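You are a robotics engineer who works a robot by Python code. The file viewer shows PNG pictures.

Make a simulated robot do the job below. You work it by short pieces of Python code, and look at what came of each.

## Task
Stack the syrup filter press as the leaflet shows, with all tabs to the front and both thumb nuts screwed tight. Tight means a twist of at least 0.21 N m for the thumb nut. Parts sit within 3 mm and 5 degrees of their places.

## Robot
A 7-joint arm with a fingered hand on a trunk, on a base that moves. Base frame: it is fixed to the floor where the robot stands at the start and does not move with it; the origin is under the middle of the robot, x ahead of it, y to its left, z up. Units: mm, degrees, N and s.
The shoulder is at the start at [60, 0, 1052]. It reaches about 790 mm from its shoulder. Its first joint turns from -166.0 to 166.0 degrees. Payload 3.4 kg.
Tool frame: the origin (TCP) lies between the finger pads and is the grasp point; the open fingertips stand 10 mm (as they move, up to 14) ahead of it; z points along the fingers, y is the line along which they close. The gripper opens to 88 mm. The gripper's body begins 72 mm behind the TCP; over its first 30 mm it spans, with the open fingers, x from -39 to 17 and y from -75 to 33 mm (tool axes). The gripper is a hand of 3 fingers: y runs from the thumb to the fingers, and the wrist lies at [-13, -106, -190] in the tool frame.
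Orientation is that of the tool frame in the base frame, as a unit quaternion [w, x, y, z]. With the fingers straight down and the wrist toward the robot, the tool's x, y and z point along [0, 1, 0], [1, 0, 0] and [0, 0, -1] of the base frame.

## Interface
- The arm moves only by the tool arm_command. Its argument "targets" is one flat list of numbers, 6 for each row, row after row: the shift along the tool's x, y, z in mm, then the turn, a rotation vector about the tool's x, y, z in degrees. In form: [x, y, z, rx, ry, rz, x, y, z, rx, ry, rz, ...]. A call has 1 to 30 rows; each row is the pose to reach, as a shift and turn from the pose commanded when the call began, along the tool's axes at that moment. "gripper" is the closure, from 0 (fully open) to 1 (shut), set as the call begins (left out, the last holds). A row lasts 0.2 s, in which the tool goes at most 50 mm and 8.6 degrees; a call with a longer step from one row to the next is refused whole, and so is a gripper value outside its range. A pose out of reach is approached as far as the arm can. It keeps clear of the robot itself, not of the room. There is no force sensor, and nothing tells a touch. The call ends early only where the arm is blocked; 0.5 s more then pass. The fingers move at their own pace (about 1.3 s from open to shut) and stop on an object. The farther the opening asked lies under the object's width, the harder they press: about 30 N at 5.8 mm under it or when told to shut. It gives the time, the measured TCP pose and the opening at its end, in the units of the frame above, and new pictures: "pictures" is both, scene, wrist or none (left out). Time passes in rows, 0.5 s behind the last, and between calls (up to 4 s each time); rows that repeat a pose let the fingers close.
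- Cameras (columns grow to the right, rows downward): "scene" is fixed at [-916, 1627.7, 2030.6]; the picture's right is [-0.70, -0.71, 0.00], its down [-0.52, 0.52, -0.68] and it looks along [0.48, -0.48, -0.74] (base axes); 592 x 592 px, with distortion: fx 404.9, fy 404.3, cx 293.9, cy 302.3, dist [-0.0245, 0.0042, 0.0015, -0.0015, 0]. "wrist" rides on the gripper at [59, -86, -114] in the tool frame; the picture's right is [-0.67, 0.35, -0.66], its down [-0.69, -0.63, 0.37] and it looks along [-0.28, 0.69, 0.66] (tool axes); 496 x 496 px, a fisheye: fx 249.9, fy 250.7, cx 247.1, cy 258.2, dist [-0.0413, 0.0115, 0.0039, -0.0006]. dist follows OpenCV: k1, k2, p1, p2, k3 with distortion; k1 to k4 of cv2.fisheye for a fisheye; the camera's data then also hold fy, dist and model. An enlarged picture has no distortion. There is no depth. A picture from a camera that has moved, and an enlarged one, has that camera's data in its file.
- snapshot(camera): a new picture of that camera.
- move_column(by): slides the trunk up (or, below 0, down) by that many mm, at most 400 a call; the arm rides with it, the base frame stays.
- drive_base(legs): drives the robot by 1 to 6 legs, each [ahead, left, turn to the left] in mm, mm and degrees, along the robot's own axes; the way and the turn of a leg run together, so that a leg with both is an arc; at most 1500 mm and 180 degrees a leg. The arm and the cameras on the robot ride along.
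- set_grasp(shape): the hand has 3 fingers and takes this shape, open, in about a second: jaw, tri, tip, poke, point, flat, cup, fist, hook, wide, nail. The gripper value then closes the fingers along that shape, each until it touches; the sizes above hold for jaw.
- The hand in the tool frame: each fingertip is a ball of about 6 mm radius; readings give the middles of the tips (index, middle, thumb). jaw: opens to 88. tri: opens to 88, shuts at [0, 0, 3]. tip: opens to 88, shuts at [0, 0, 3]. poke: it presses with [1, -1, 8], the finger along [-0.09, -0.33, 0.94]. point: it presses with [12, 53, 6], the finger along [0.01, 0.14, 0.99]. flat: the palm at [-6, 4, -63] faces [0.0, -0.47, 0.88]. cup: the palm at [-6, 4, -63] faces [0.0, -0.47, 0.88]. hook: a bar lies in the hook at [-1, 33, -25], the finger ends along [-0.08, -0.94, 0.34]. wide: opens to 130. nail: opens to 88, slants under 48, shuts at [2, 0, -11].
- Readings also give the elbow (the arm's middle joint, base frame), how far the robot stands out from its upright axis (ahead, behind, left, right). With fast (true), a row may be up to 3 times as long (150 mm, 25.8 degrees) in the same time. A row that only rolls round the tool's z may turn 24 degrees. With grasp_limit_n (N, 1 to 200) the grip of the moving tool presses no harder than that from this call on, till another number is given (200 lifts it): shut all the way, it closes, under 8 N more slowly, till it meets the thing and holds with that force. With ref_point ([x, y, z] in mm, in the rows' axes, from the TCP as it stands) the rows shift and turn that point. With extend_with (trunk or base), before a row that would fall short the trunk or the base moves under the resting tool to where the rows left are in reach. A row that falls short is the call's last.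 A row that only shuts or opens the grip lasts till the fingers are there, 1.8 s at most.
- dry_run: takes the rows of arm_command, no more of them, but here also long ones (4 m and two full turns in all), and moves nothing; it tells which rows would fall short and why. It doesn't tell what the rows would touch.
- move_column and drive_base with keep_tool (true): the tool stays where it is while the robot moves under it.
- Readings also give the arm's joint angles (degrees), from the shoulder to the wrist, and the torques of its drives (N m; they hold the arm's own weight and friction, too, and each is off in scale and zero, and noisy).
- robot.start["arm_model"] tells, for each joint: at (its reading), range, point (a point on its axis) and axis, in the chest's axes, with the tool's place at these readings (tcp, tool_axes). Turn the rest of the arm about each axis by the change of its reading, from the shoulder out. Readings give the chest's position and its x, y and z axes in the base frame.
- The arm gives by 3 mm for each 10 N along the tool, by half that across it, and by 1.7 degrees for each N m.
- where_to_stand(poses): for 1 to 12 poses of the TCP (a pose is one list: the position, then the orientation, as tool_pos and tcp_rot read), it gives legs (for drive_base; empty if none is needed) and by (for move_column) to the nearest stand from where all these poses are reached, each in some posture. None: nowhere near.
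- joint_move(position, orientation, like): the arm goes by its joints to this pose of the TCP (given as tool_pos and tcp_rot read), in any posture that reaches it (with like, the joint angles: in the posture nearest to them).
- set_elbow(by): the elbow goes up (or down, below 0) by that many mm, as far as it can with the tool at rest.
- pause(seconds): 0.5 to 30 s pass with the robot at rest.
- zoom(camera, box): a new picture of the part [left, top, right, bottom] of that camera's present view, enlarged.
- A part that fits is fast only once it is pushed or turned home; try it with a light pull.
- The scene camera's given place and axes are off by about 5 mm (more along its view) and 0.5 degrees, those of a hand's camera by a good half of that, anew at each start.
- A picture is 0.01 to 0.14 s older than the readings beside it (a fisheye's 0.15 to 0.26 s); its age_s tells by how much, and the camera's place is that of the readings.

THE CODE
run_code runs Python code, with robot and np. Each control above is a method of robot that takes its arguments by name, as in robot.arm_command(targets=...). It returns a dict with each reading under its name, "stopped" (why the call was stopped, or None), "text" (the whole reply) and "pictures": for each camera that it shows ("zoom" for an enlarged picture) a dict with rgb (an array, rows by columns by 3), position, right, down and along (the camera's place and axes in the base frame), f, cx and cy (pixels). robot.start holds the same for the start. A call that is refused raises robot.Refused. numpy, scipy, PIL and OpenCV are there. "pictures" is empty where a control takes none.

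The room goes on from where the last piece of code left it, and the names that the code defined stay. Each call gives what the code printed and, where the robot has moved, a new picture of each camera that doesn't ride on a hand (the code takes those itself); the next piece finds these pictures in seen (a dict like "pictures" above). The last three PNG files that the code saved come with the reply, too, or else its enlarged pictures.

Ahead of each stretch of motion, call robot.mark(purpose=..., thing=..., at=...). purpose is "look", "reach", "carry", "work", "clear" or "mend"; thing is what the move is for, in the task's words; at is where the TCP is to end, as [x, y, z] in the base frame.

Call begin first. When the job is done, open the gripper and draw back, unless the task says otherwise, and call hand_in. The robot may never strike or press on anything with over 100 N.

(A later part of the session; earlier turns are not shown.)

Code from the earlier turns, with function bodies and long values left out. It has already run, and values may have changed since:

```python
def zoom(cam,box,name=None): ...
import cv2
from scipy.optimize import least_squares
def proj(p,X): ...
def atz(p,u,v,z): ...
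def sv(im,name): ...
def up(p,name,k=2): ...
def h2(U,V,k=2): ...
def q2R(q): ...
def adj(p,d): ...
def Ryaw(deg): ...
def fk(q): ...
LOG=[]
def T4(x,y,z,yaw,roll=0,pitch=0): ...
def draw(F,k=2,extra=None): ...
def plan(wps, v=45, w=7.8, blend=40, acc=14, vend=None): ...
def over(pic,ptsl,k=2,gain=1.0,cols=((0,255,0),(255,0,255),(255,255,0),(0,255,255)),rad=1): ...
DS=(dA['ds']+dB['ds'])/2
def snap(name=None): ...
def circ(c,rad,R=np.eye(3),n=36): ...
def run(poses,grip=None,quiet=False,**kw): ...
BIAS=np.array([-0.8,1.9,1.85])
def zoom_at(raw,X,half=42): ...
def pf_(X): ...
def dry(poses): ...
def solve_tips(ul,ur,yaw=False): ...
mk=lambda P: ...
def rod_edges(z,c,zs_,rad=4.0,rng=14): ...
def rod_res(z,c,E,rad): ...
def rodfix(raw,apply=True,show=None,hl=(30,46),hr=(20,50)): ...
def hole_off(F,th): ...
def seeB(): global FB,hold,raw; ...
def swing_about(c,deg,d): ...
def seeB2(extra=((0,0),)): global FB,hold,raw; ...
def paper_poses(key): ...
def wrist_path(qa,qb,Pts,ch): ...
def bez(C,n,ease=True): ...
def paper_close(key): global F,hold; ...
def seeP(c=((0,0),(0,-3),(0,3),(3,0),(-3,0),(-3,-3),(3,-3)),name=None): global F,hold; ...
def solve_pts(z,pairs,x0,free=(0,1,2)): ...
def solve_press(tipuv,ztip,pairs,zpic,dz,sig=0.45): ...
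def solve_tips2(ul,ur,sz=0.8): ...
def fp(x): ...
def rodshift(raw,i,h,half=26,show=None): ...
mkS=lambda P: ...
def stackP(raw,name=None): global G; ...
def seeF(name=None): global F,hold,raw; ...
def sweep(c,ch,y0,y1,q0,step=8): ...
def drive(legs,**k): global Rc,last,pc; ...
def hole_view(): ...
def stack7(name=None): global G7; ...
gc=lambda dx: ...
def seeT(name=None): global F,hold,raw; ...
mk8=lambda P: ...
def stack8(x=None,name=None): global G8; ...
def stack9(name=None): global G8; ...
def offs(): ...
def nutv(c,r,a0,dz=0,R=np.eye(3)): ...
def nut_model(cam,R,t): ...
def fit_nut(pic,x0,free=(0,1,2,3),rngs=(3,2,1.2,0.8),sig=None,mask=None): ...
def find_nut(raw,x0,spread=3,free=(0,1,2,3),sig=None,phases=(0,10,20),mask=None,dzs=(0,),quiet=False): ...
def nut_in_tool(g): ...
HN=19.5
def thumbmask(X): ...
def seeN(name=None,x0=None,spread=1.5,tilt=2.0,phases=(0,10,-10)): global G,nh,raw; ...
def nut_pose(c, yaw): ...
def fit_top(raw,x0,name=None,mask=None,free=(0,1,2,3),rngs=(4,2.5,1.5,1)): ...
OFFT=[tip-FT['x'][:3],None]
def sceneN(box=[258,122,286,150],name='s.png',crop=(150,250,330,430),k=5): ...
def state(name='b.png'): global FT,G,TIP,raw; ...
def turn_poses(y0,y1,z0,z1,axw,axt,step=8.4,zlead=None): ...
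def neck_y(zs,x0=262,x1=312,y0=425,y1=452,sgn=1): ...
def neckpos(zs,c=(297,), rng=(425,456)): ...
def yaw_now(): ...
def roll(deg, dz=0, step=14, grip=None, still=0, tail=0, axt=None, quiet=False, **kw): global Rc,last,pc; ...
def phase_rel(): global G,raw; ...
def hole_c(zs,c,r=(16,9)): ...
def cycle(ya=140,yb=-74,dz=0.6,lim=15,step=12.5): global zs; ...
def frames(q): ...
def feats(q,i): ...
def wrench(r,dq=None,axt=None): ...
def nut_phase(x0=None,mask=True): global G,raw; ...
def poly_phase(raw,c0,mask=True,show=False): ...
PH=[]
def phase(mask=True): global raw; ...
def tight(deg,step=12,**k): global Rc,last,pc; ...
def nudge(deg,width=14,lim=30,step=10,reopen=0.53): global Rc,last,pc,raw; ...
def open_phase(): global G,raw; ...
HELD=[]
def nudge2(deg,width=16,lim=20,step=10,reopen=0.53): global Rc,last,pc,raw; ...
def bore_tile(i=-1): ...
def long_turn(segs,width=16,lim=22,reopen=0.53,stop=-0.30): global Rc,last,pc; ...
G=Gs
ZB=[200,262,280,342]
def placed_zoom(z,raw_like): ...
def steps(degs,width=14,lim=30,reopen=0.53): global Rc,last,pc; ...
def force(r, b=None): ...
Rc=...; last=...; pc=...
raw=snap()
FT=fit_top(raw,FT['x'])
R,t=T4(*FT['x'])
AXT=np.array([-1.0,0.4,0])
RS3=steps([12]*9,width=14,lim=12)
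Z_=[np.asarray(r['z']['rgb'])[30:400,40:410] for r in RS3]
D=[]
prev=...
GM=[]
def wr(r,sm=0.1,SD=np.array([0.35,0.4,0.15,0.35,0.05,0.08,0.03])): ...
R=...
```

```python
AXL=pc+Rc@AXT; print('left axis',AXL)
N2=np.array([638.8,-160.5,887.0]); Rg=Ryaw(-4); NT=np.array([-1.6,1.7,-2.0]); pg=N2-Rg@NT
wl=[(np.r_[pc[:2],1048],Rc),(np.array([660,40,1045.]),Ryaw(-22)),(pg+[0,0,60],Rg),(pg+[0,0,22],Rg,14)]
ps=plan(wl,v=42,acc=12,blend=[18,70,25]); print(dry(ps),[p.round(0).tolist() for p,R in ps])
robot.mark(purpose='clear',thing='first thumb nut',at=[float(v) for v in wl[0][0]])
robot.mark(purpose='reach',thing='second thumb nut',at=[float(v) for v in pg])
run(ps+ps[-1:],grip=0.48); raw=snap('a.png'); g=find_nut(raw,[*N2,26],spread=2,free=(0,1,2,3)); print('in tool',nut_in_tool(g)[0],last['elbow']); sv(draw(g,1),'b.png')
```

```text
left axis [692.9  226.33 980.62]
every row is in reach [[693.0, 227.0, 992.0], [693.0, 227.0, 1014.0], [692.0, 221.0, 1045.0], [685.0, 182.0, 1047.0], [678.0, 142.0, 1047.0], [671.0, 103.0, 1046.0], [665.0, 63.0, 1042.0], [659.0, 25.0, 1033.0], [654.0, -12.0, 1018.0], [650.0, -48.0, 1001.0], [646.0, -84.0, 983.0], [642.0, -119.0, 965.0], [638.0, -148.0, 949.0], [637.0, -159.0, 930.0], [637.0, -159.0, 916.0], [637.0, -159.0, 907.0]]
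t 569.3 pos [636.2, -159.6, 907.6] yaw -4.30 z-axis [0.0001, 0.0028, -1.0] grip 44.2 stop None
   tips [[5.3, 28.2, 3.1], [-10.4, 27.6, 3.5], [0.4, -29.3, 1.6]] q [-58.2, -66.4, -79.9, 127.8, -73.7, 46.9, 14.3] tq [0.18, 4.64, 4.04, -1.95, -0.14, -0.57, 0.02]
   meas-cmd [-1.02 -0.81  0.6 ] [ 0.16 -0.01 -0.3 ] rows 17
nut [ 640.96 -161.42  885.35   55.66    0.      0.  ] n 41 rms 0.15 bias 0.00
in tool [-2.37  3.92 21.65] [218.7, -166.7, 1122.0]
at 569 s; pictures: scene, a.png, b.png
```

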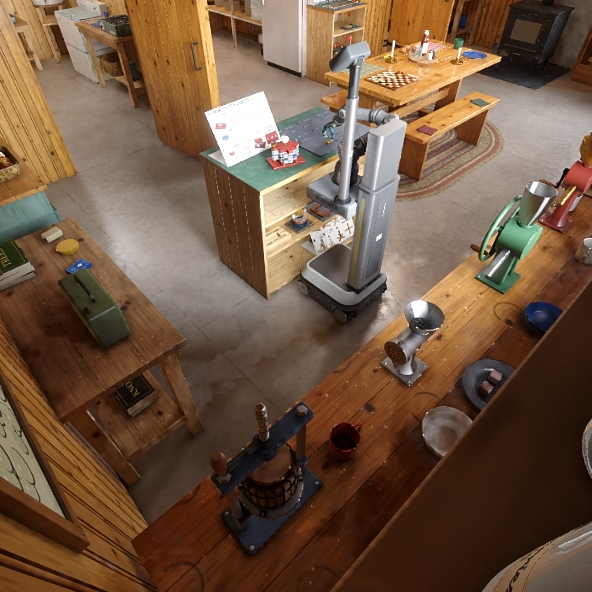

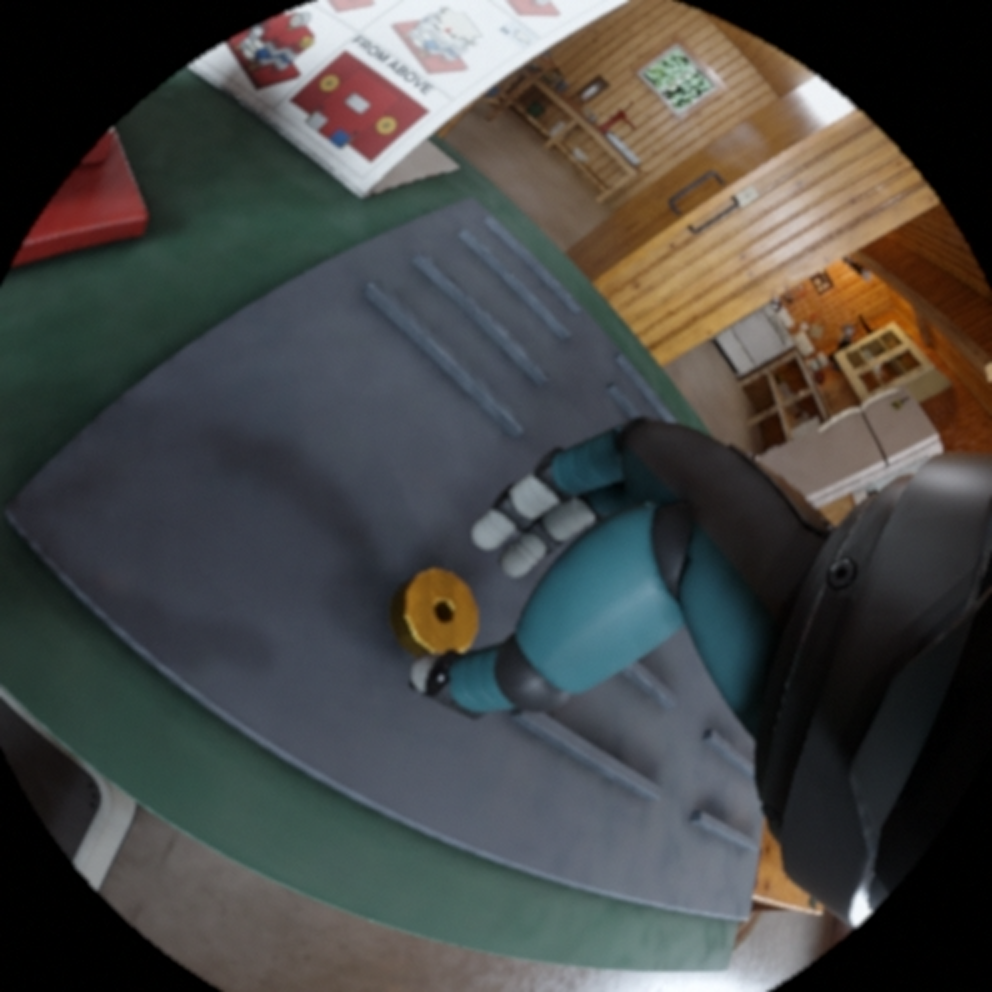

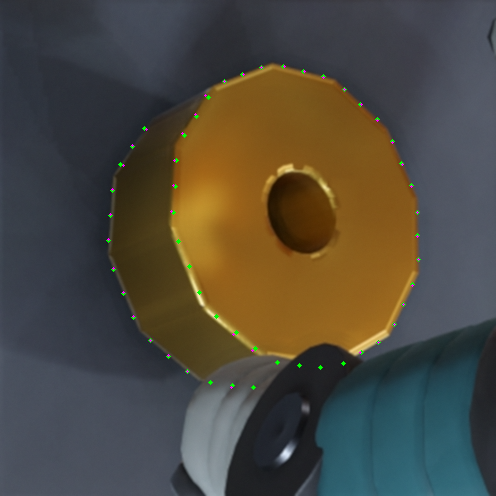

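```python
o=raw['position']; d=g['x'][:3]-o; N2=o+d*(886.2-o[2])/d[2]; pg=N2-Rg@NT; print(N2)
ps=plan([(pg,Rg,9)],acc=7); run(ps+ps[-1:])
raw=snap(); g=find_nut(raw,[*N2,25.7],spread=1.5,free=(0,1,2,3),phases=(0,)); o=nut_in_tool(g)[0]; print('in tool',o); im0=draw(g,1)
if g['n']>22 and np.linalg.norm(o-NT)<4:
    run([(pc,Rc)],grip=1-14/88,grasp_limit_n=13)
    nh=nut_in_tool(g); seeN(phases=(0,))
    sv(np.hstack([im0,draw(G,1)]),'b.png')
else: sv(im0,'b.png')
```

```text
[ 640.42 -161.01  886.2 ]
t 570.6 pos [639.7, -159.7, 884.3] yaw -4.30 z-axis [0.0001, 0.0028, -1.0] grip 44.2 stop None
   tips [[5.3, 28.2, 3.1], [-10.4, 27.6, 3.5], [0.4, -29.3, 1.6]] q [-59.6, -65.9, -84.5, 128.7, -77.2, 43.2, 16.1] tq [-0.69, 4.36, 4.03, -2.27, -0.16, -0.56, 0.01]
   meas-cmd [ 0.86 -0.4   0.1 ] [ 0.16 -0.01 -0.3 ] rows 5
nut [ 639.32 -162.4   886.5    24.95    0.      0.  ] n 33 rms 0.13 bias 0.00
in tool [-3.06  0.7  -2.3 ]
t 571.7 pos [639.6, -159.8, 884.0] yaw -4.30 z-axis [0.0001, 0.0028, -1.0] grip 27.5 stop None
   tips [[5.2, 17.5, 3.0], [-9.9, 19.3, 2.9], [-0.3, -17.0, 2.2]] q [-59.6, -65.9, -84.5, 128.7, -77.3, 43.2, 16.1] tq [-0.38, 4.38, 4.42, -2.38, -0.13, -0.55, 0.0]
   meas-cmd [ 0.76 -0.5  -0.2 ] [ 0.16 -0.01 -0.3 ] rows 1
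nut [ 651.23 -168.87  873.84   25.4    -2.43   -7.24] n 23 rms 0.16 bias 0.00
   in tool [-8.69 13.03 10.36]
at 572 s; pictures: scene, b.png
```

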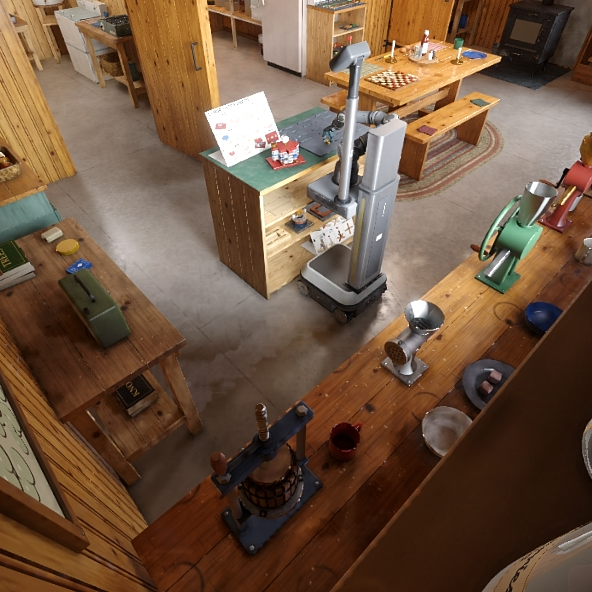

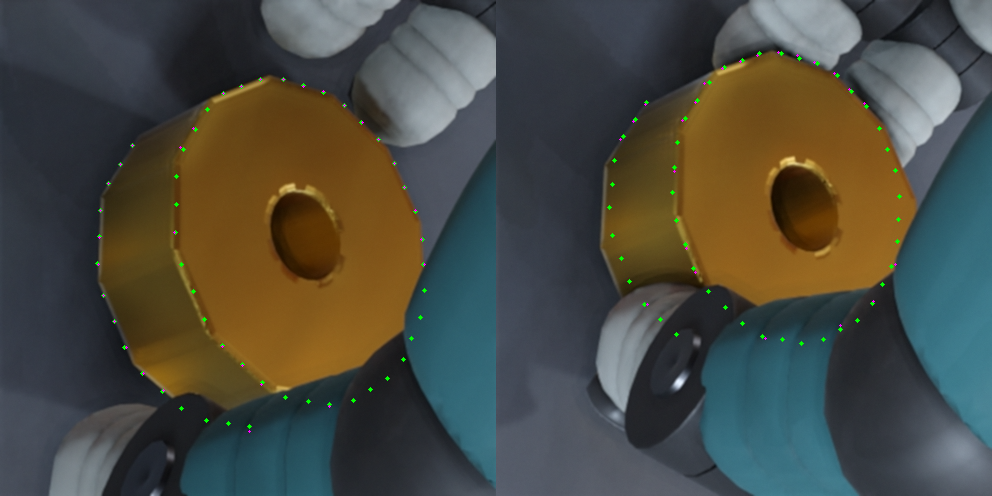

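```python
def holdN(zt=-2.3,name=None):
    global G,raw,nh
    raw=snap(); G=find_nut(raw,[*(pc+Rc@[-2.6,2.4,zt]),yaw_now()],spread=1.2,free=(0,1,3),phases=(0,),mask=thumbmask); nh=nut_in_tool(G); print('   in tool',nh[0].round(2))
    if name: sv(draw(G,1),name)
holdN(name='b.png')
RR=np.array([647.1,98.9,981.5]); 
tg=nut_pose(RR+Ryaw(18)@BIAS*[1,1,0]+[0,0,HN+22],18)
wl=[(pc+[0,0,60],Rc),(np.r_[tg[0][:2]+[0,-45],1032],Ryaw(14)),(tg[0],tg[1],14)]
ps=plan(wl,v=40,acc=10,blend=[30,25]); print(len(ps),dry(ps)); print([(p.round(0).tolist()) for p,R in ps])
st=[(tg[0]-[0,0,38],Ryaw(y)) for y in np.arange(18,-151,-12)]; print(dry(ps[::2]+ps[-1:]+st))
```

```text
nut [ 641.52 -163.03  886.5   -32.4     0.      0.  ] n 20 rms 0.12 bias 0.00
   in tool [-3.54  2.93 -2.3 ]
13 every row is in reach
[[639.0, -159.0, 893.0], [639.0, -159.0, 911.0], [639.0, -154.0, 936.0], [640.0, -127.0, 957.0], [641.0, -93.0, 971.0], [642.0, -58.0, 985.0], [643.0, -24.0, 999.0], [644.0, 11.0, 1014.0], [645.0, 42.0, 1026.0], [645.0, 66.0, 1028.0], [645.0, 81.0, 1026.0], [645.0, 94.0, 1023.0], [645.0, 101.0, 1021.0]]
every row is in reach
at 572 s; pictures: scene, b.png
```

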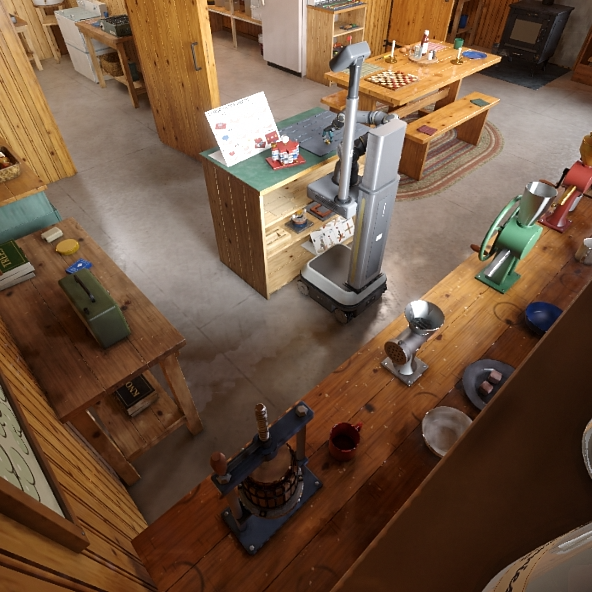

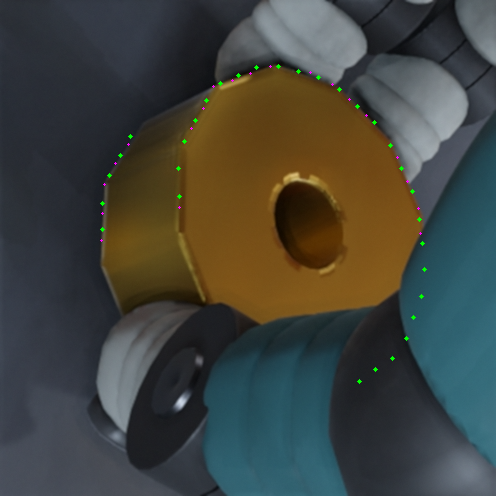

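```python
robot.mark(purpose='carry',thing='second thumb nut',at=[float(v) for v in tg[0]-[0,0,36]])
run(ps+ps[-1:]*2); print(last['elbow'],last["joints allow a turn about the tool's z of"]); holdN(); up(raw,'a.png')
FT=fit_top(raw,[671.4,162,964.5,-19.6],'c.png'); R,t=T4(*FT['x']); RH=t+R@[0,-68,0]; print('hole',RH)
Z=zoom_at(raw,np.array([RH,RH+[0,0,52],RH-[0,0,10]]),half=50)
sv(over(Z,[proj(Z,circ(RH+[0,0,17.1],2.8)),proj(Z,circ(RH,4.5))]),'b.png')
```

```text
t 574.8 pos [643.7, 101.0, 1021.6] yaw 17.82 z-axis [0.0004, -0.0028, -1.0] grip 26.1 stop None
   tips [[5.2, 17.2, 1.9], [-8.8, 17.2, 2.3], [-0.3, -17.0, 2.2]] q [-78.1, -49.8, -50.2, 130.1, -53.4, 54.4, 29.9] tq [-0.32, 2.29, 3.17, -5.55, -0.16, -0.6, 0.02]
   meas-cmd [-1.57 -0.18  0.9 ] [-0.16 -0.03 -0.18] rows 15
[302.0, -137.7, 1195.1] [180.0, -150.0]
nut [ 649.09   97.98 1023.     45.33    0.      0.  ] n 19 rms 0.17 bias 0.00
   in tool [-4.23  2.64 -2.3 ]
plate [675.13 164.37 964.69 -19.25   0.     0.  ] n 100 rms 0.12 bias 0.12
hole [652.71 100.17 964.69]
at 575 s; pictures: scene, a.png, c.png, b.png
```

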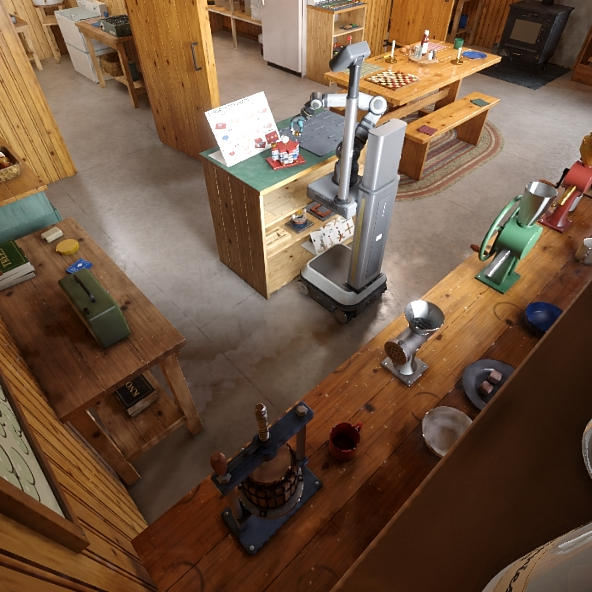

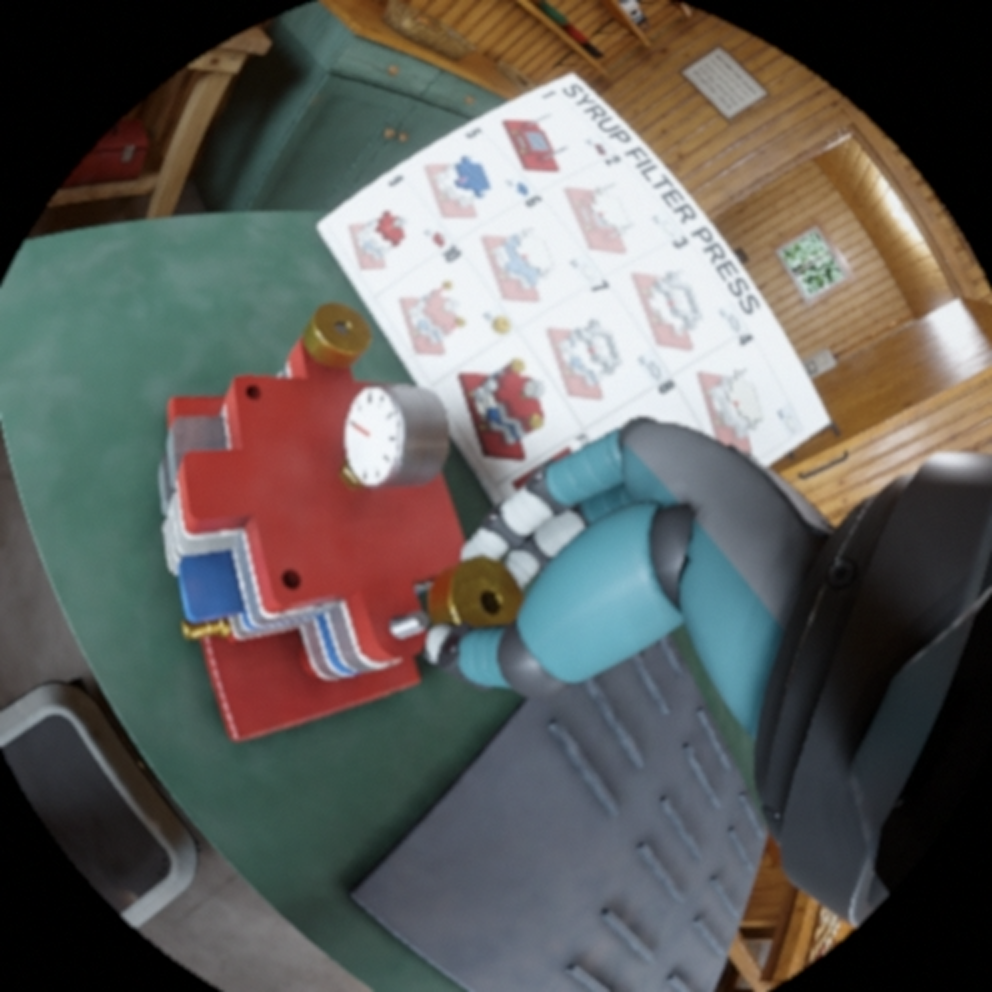

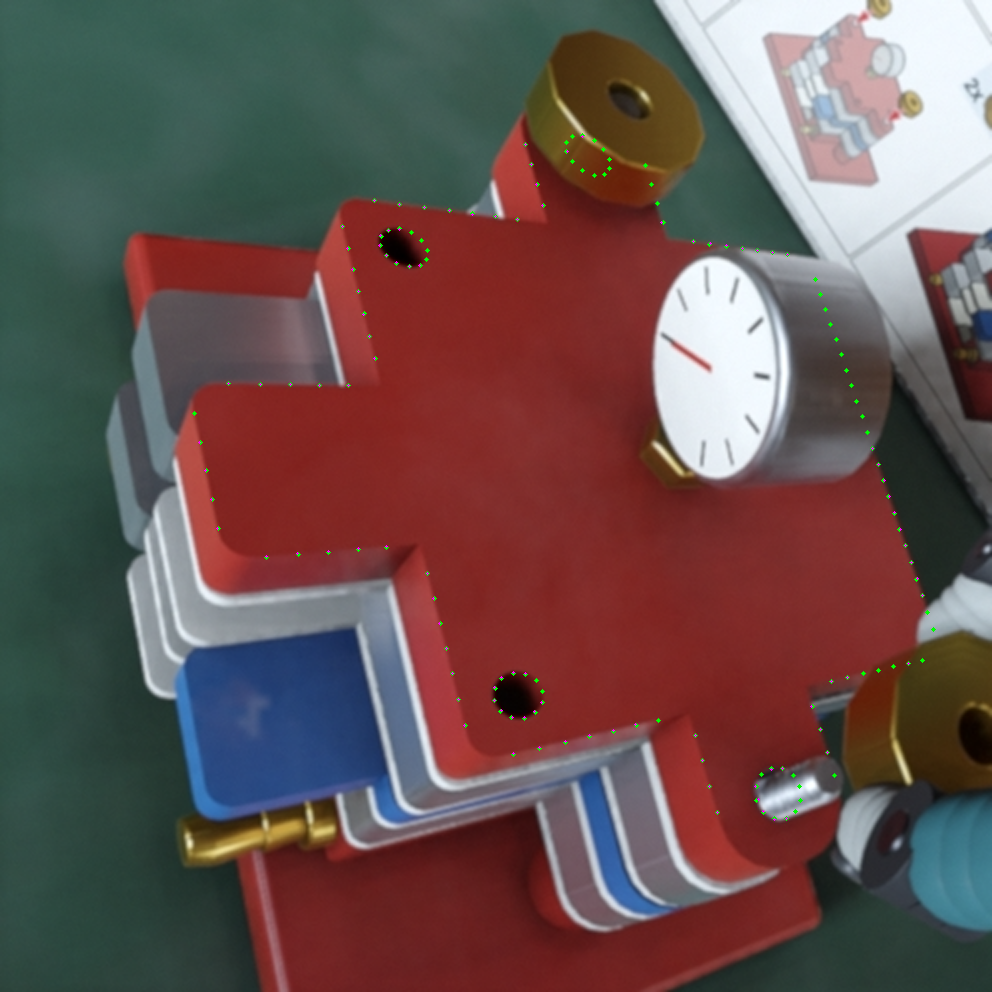

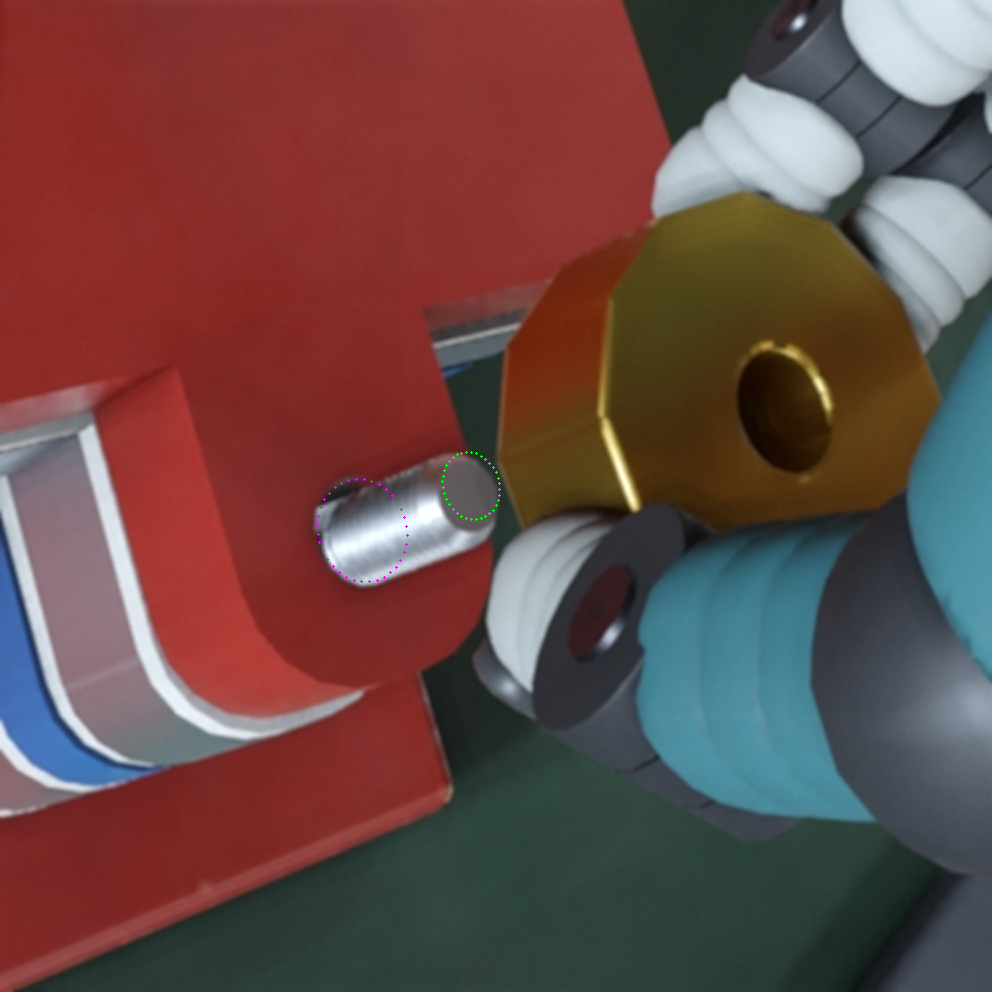

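```python
tip=atz(Z,*h2(470,491),FT['x'][2]+17.1); print(tip); OFFT[1]=tip-FT['x'][:3]; TIP=tip
tg=nut_pose(TIP+[0,0,HN+2.5],18); ps=plan([(tg[0],tg[1],9)],acc=6); run(ps+ps[-1:]*2)
holdN(name='b.png'); FT=fit_top(raw,FT['x']); TIP=FT['x'][:3]+OFFT[1]; print('nut-tip',G['x'][:3]-TIP-[0,0,HN])
BOX=[281,122,309,150]; zs=adj(zoom('scene',BOX),DS); u=proj(zs,TIP)[0]; print(u); cr=(int(u[0])-90,int(u[1])-110,int(u[0])+90,int(u[1])+70); print(cr)
zs=sceneN(BOX,crop=cr)
```

```text
[652.31  99.88 981.79]
t 575.9 pos [647.1, 101.6, 1003.4] yaw 17.66 z-axis [-0.0028, -0.0004, -1.0] grip 24.4 stop None
   tips [[5.2, 17.2, 1.9], [-8.8, 17.2, 2.3], [-0.3, -17.0, 2.2]] q [-77.9, -48.3, -52.4, 132.3, -54.8, 50.6, 31.2] tq [-0.15, 1.58, 2.89, -5.25, -0.21, -0.56, -0.03]
   meas-cmd [-1.4  -1.48  1.91] [-0.03  0.16 -0.34] rows 5
nut [ 652.02   99.7  1003.79   14.96    0.      0.  ] n 21 rms 0.18 bias 0.00
   in tool [-4.31  2.31 -2.3 ]
plate [675.79 162.84 963.41 -19.2    0.     0.  ] n 87 rms 0.16 bias 0.12
nut-tip [-0.96  1.35  3.77]
[301.66 350.56]
(211, 240, 391, 420)
at 576 s; pictures: scene, b.png, s.png
```

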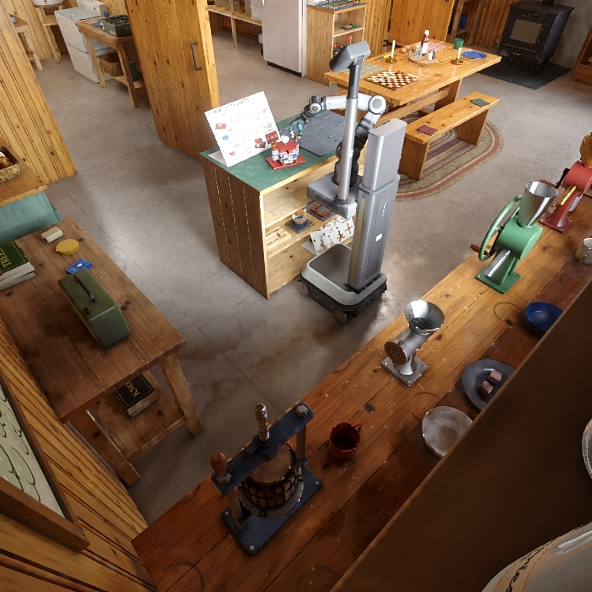

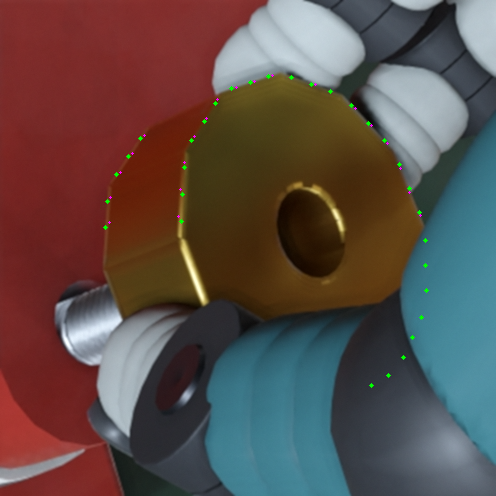

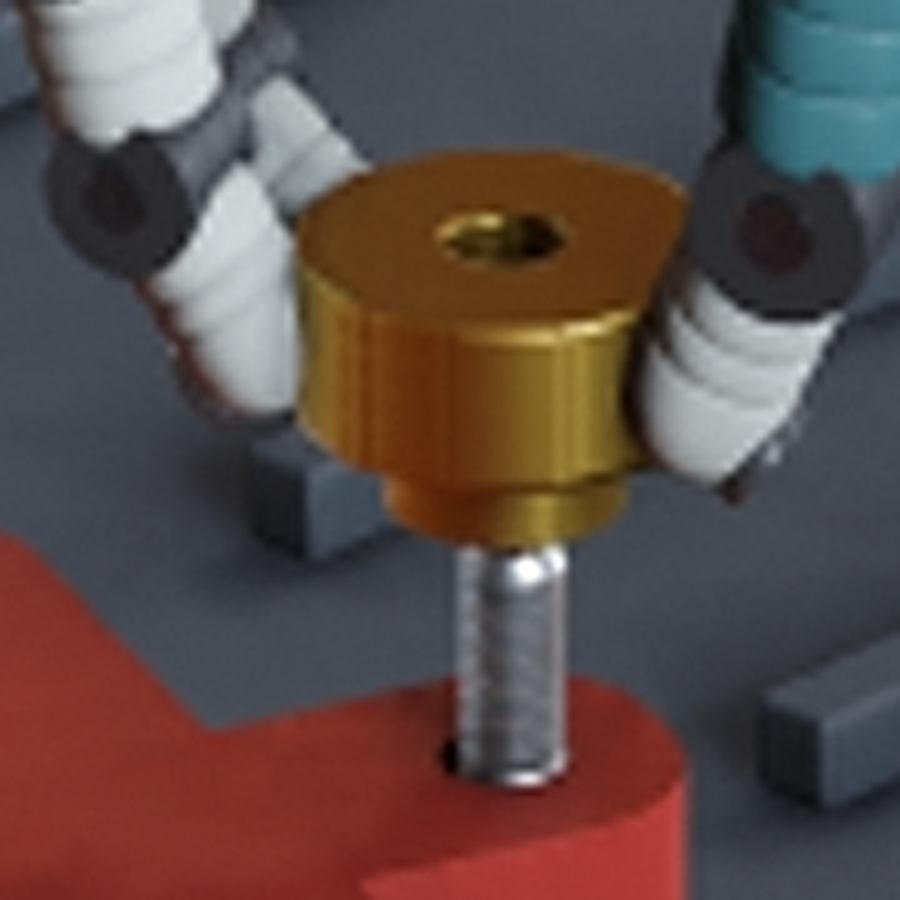

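```python
d=np.array([0.7,-1.2,0]); p1=pc+d+[0,0,-1.5]; p2=pc+d+[0,0,-5]; p3=pc+d+[0,0,-9]
run([(p1,Rc),(p2,Rc),(p3,Rc),(p3,Rc)]); o0=nh[0].copy(); holdN(name='b.png'); FT=fit_top(raw,FT['x']); TIP=FT['x'][:3]+OFFT[1]; e=G['x'][:3]-TIP-[0,0,HN]; print('nut-tip',e)
def addq(r): 
    i=[k for k,x in enumerate(LOG) if x is r][-1]; r['dq']=np.array(r['joint angles'])-np.array(LOG[i-1]['joint angles']); return r
print(wr(addq(last),0.03)[0].round(2)); zs=sceneN(BOX,crop=cr)
```

```text
t 577.2 pos [649.1, 101.8, 991.7] yaw 17.82 z-axis [0.0, 0.0, -1.0] grip 18.5 stop None
   tips [[4.8, 12.6, 3.1], [-9.7, 16.1, 2.5], [1.2, -15.1, 2.2]] q [-77.9, -47.5, -54.1, 133.3, -55.7, 48.3, 31.6] tq [0.03, 2.13, 2.35, -5.28, -0.46, -0.3, -0.04]
   meas-cmd [-0.1  -0.08 -0.79] [ 0.    0.   -0.18] rows 4
nut [653.4  100.14 994.79  17.49   0.     0.  ] n 10 rms 0.16 bias 0.00
   in tool [-2.96  3.46 -2.3 ]
plate [674.13 161.83 964.24 -19.5    0.     0.  ] n 82 rms 0.14 bias 0.12
nut-tip [ 2.08  2.8  -6.06]
[-1.49 -0.08 -0.36  0.   -0.01  0.03]
at 579 s; pictures: scene, b.png, s.png
```

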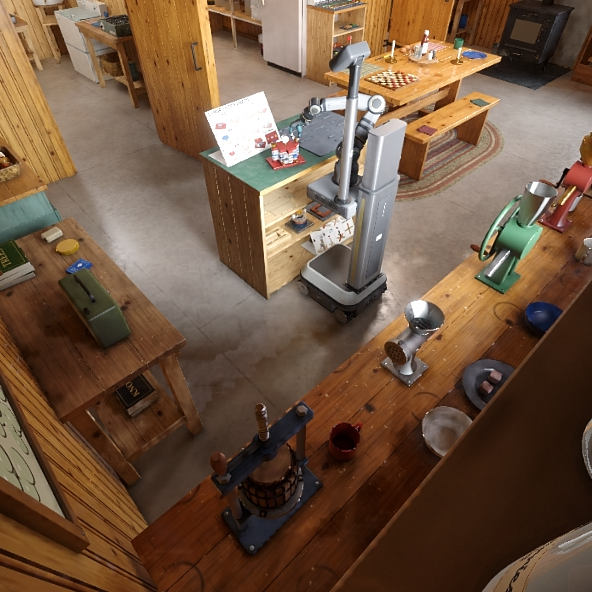

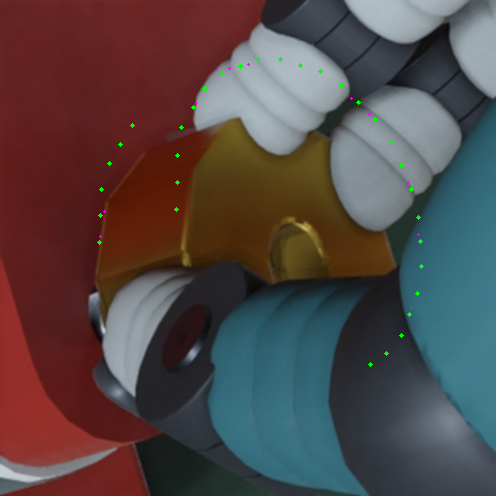

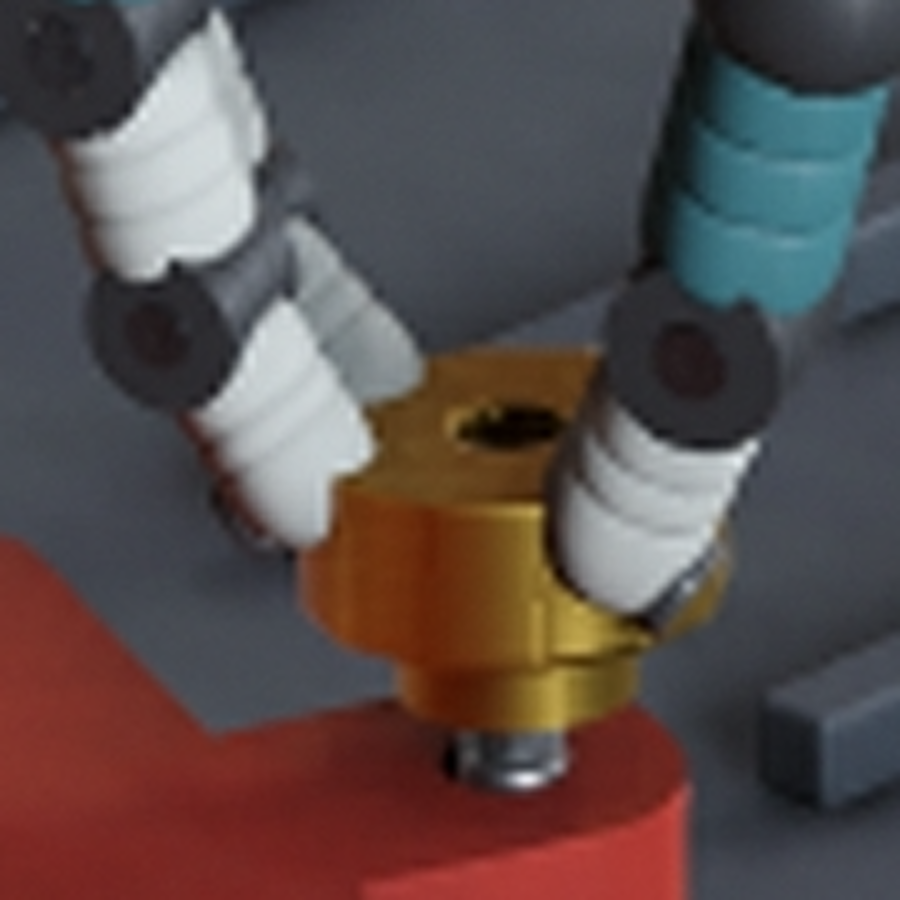

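```python
robot.mark(purpose='mend',thing='second thumb nut',at=[float(v) for v in pc-[0,0,6]])
run([(pc,Rc)],grip=0.52)
raw=snap(); FT=fit_top(raw,FT['x']); TIP=FT['x'][:3]+OFFT[1]
G=find_nut(raw,[*(TIP+[0,0,6.5]),0],spread=1.0,free=range(6),sig=(9,9,3,30,2,2)); print('in tool',nut_in_tool(G)[0],G['x'][:3]-TIP); sv(draw(G,1),'b.png'); zs=sceneN(BOX,crop=cr)
```

```text
t 580.3 pos [648.0, 102.2, 991.1] yaw 17.73 z-axis [0.0028, 0.0004, -1.0] grip 41.2 stop None
   tips [[6.1, 26.1, 3.2], [-9.4, 26.8, 3.2], [1.0, -28.5, 1.9]] q [-77.8, -47.5, -54.1, 133.4, -55.7, 48.2, 31.6] tq [-0.3, 1.74, 2.85, -4.93, -0.16, -0.46, -0.01]
   meas-cmd [-1.2   0.32 -1.39] [ 0.03 -0.16 -0.27] rows 1
plate [674.33 162.67 965.16 -19.39   0.     0.  ] n 80 rms 0.18 bias 0.12
nut [651.22  97.69 989.09   8.54  -0.89  -1.87] n 39 rms 0.11 bias 0.00
in tool [-4.61  0.63  3.39] [-0.3  -0.49  6.84]
at 582 s; pictures: scene, b.png, s.png
```

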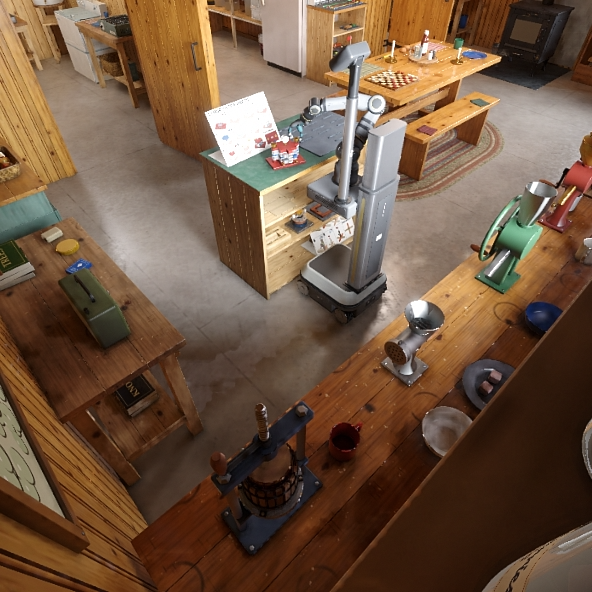

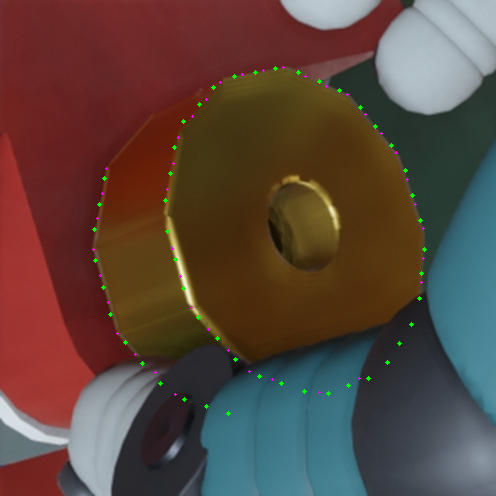

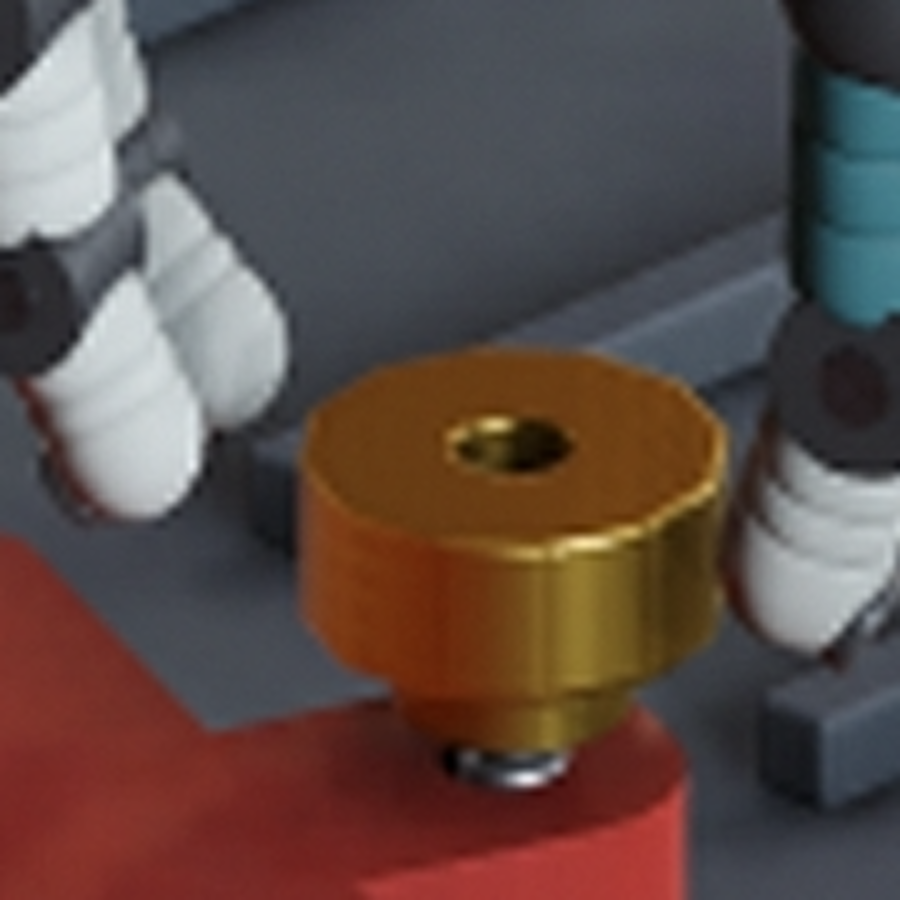

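```python
THING='second thumb nut'; AXT=np.array([-1.2,0.3,0])
o=Rc.T@(TIP+[0,0,6.8]-pc); print(o); p1=pc+Rc@(o-np.array([-2.0,2.2,-2.0]))
robot.mark(purpose='work',thing=THING,at=[float(v) for v in p1])
run([(p1,Rc)]*2); ph0=open_phase()
AXW=pc+Rc@AXT
print(dry([(AXW-Ryaw(y)@AXT,Ryaw(y)) for y in np.arange(10,-151,-10)]))
```

```text
[-4.24  1.06  3.43]
t 582.9 pos [647.1, 98.7, 986.4] yaw 17.73 z-axis [0.0, 0.0, -1.0] grip 41.5 stop None
   tips [[6.1, 26.1, 3.2], [-9.4, 26.8, 3.2], [1.0, -28.5, 1.9]] q [-77.3, -47.7, -54.6, 134.1, -56.1, 47.6, 31.4] tq [0.01, 1.47, 2.62, -4.6, -0.22, -0.51, -0.05]
   meas-cmd [-1.71 -0.7  -0.66] [ 0.    0.   -0.27] rows 2
  yaw 18.0 phase 9.0 / 8.4 in tool [-3.   1.  -0.5] 32 [-2.6  0.3 -1.2] 0.87
every row is in reach
at 583 s; pictures: scene, 1781_zoom.png, 1782_zoom.png
```

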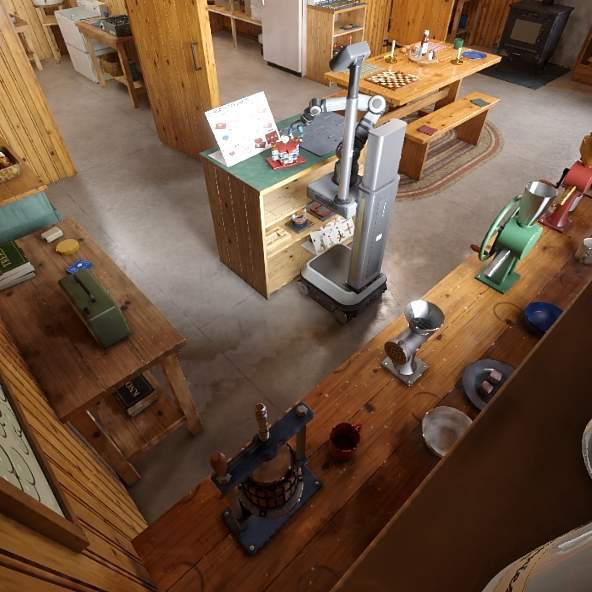

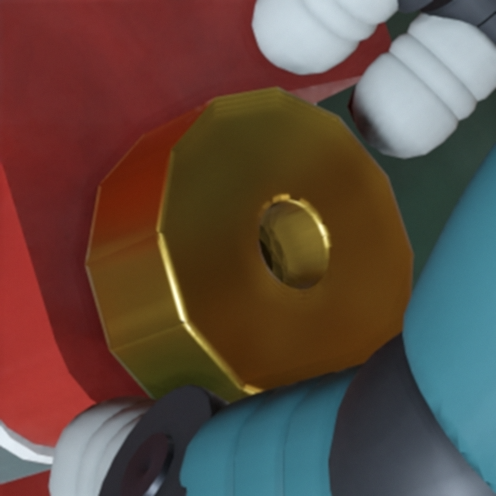

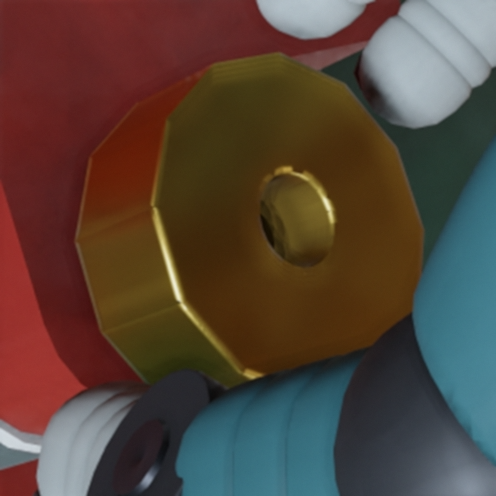

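```python
def hole_y(zs,c):
    a=np.asarray(zs['rgb']).astype(float); return a
SC=[]
def scene_crop(tag):
    z=robot.zoom(camera='scene',box=BOX)['pictures']['zoom']; a=np.asarray(z['rgb'])[cr[1]+55:cr[3]-5,cr[0]+45:cr[2]-25].copy(); SC.append((tag,a)); return a
def stroke(deg,dz,lim=13,width=16,step=12,reopen=0.53):
    global last
    r=roll(deg,dz,step=step,grip=1-width/88,still=1,grasp_limit_n=lim,quiet=True); addq(r)
    zh=robot.zoom(camera='wrist',box=ZB)['pictures']['zoom']['rgb']; scene_crop('held')
    r2=robot.arm_command(targets=[0.]*6,gripper=reopen); LOG.append(r2); last=r2; addq(r2)
    zo=robot.zoom(camera='wrist',box=ZB)['pictures']['zoom']['rgb']; scene_crop('free')
    x=wr(r,0.03)[0]; x2=wr(r2,0.03)[0]
    print('t',r['clock'],'w',r['grip_width'],r['fingertips'],'err',(Rc.T@(np.array(r['tool_pos'])-pc)).round(1),'q',r['joint angles'],'F',(x-x2)[:3].round(1),'Mz %.2f (%.2f)'%(x[5],x2[5]))
    HELD.append(np.hstack([zh,zo]))
def show_sc(n=4): sv(cv2.resize(np.hstack([a for t,a in SC[-n:]]),None,fx=4,fy=4,interpolation=cv2.INTER_CUBIC),'s.png')
scene_crop('start')
run([(pc+Rc@np.array([-0.6,-1.0,0.8]),Rc)],quiet=True)
stroke(158,1.8); sv(HELD[-1],'b.png'); show_sc(3); open_phase()
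```

```text
t 587.8 w 24.3 [[6.1, 16.8, 3.1], [-9.2, 18.3, 2.7], [0.0, -18.0, 2.2]] err [ 0.6  0.1 -0.8] q [-53.0, 26.5, -46.3, 88.7, -2.1, 103.7, 144.5] F [-2.3  2.2  0.8] Mz 0.05 (0.00)
  yaw -140.0 phase 4.8 / 4.7 in tool [-1.7  2.  -3. ] 35 [-1.7  2.  -2.7] 0.96
at 590 s; pictures: scene, b.png, s.png
```

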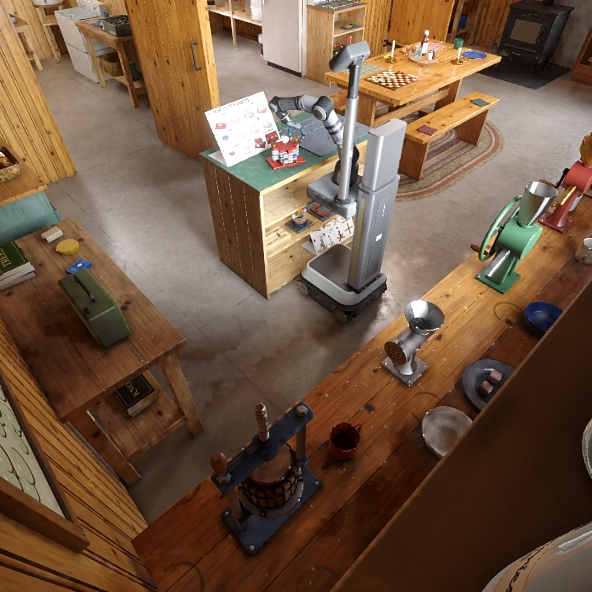

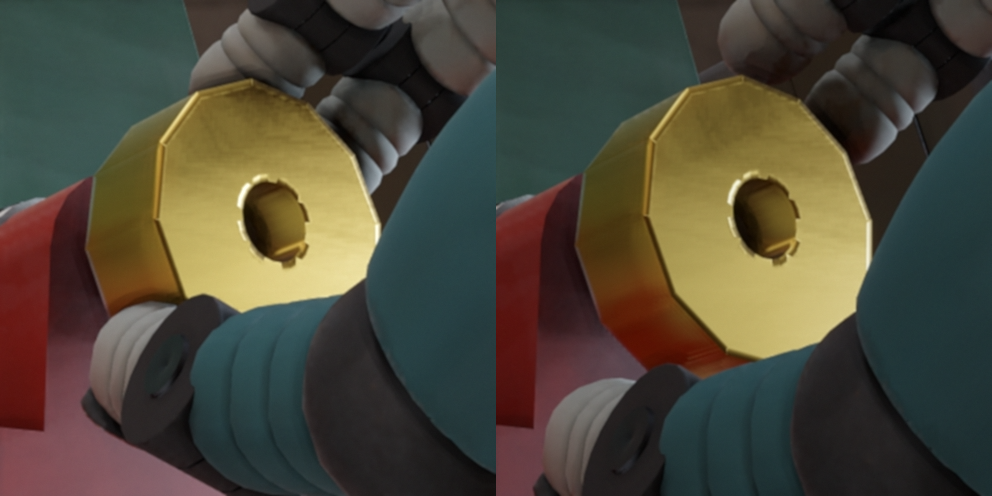

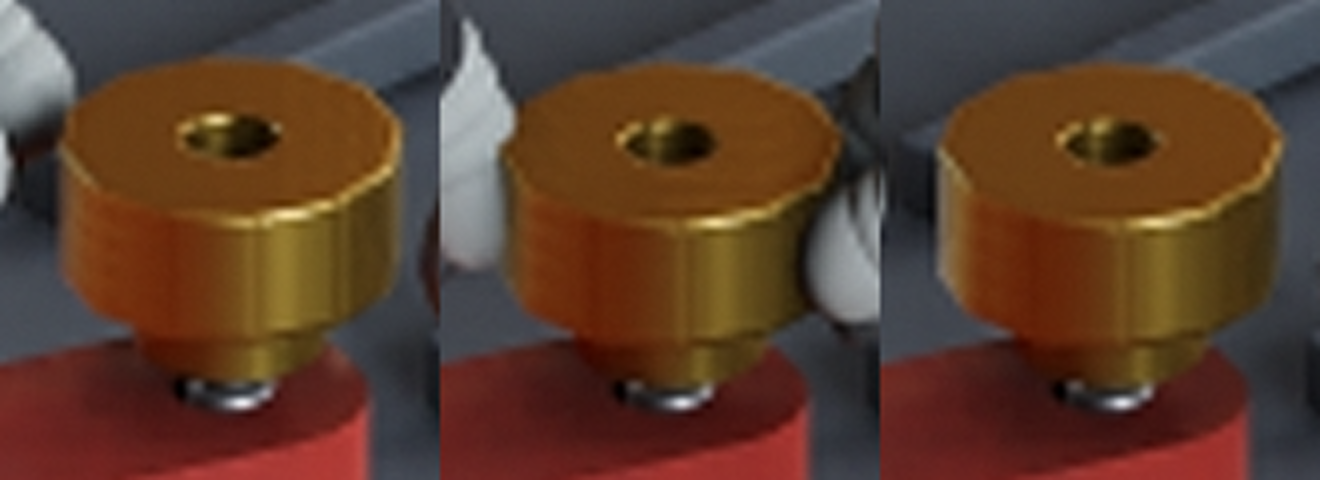

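```python
def cycle2(ya=20,yb=-150,dz=0.58,lim=13):
    global last
    robot.mark(purpose='work',thing=THING,at=[float(v) for v in pc-[0,0,dz]])
    y=yaw_now(); y=y-360 if y>100 else y
    roll(y-ya,0,step=17,grip=0.5,still=1 if last['grip_width']<33 else 0,quiet=True); e=Rc.T@(np.array(last['tool_pos'])-pc)
    r=roll(ya-yb,dz,step=12,grip=1-16/88,still=1,grasp_limit_n=lim,quiet=True); addq(r); x=wr(r,0.03)[0]; scene_crop('held')
    print('back err',e.round(1),'| t',r['clock'],'w',r['grip_width'],r['fingertips'],'err',(Rc.T@(np.array(r['tool_pos'])-pc)).round(1),'q',r['joint angles'],'F',x[:3].round(1),'Mz %.2f'%x[5])
    return r['grip_width']>14 and np.hypot(*x[:2])<10 and not r['stopped'] and 'out of reach' not in r['text']
for k in range(6):
    if not cycle2(): print('guard'); break
r2=robot.arm_command(targets=[0.]*6,gripper=0.5); LOG.append(r2); last=r2; addq(r2); scene_crop('free')
sv(cv2.resize(np.hstack([a for t,a in SC[-8:]]),None,fx=2,fy=2,interpolation=cv2.INTER_CUBIC),'s.png'); open_phase(); sv(PH[-1][2],'b.png')
```

```text
back err [ 0.2 -1.5 -0.4] | t 597.1 w 21.9 [[5.6, 18.6, 3.8], [-10.0, 16.4, 2.6], [1.4, -18.6, 3.7]] err [-2.1 -0.2  0.7] q [-51.0, 29.1, -47.6, 86.6, 3.5, 106.7, 150.3] F [ 2.1 -1.1 -1.4] Mz 0.08
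back err [-0.3  0.3 -0. ] | t 605.9 w 23.6 [[6.3, 17.8, 2.7], [-9.3, 17.4, 2.5], [1.0, -19.6, 2.4]] err [-1.9 -1.1 -0.2] q [-50.3, 28.5, -46.6, 86.7, 3.3, 106.4, 150.8] F [ 2.2 -0.3 -1. ] Mz 0.10
back err [-0.7 -0.9 -0.5] | t 614.7 w 24.8 [[5.3, 16.6, 2.6], [-9.4, 18.6, 1.5], [0.5, -19.0, 2.3]] err [ 0.  -0.3 -0.5] q [-49.8, 28.5, -46.3, 86.8, 3.1, 106.3, 150.7] F [0.4 2.  1.3] Mz 0.06
back err [ 1.6  0.3 -0.5] | t 623.7 w 25.9 [[4.5, 17.8, 2.3], [-8.9, 19.2, 2.9], [-1.6, -18.8, 1.6]] err [ 0.  -0.5  0.2] q [-49.9, 28.7, -46.7, 86.8, 3.6, 106.3, 150.5] F [-1.4  2.5  0.3] Mz 0.03
back err [-0.4  0.8  0. ] | t 632.6 w 24.9 [[6.1, 18.3, 3.6], [-9.8, 17.2, 1.7], [0.8, -17.5, 1.6]] err [-1.6 -1.2  0.3] q [-49.8, 28.5, -45.8, 86.9, 3.0, 106.2, 151.1] F [1.7 1.4 0.2] Mz 0.10
back err [ 0.2 -0.3  2.2] | t 641.5 w 24.5 [[4.4, 18.2, 2.4], [-8.4, 18.2, 3.5], [0.0, -17.8, 2.3]] err [-1.2 -1.7  1.4] q [-49.8, 29.0, -46.1, 86.7, 3.4, 106.3, 150.8] F [ 0.5  0.9 -3.5] Mz 0.05
  yaw -150.0 phase 5.5 / 5.6 in tool [-1.9  2.6 -2.6] 27 [-1.8  2.4 -2.3] 0.93
at 643 s; pictures: scene, s.png, b.png
```

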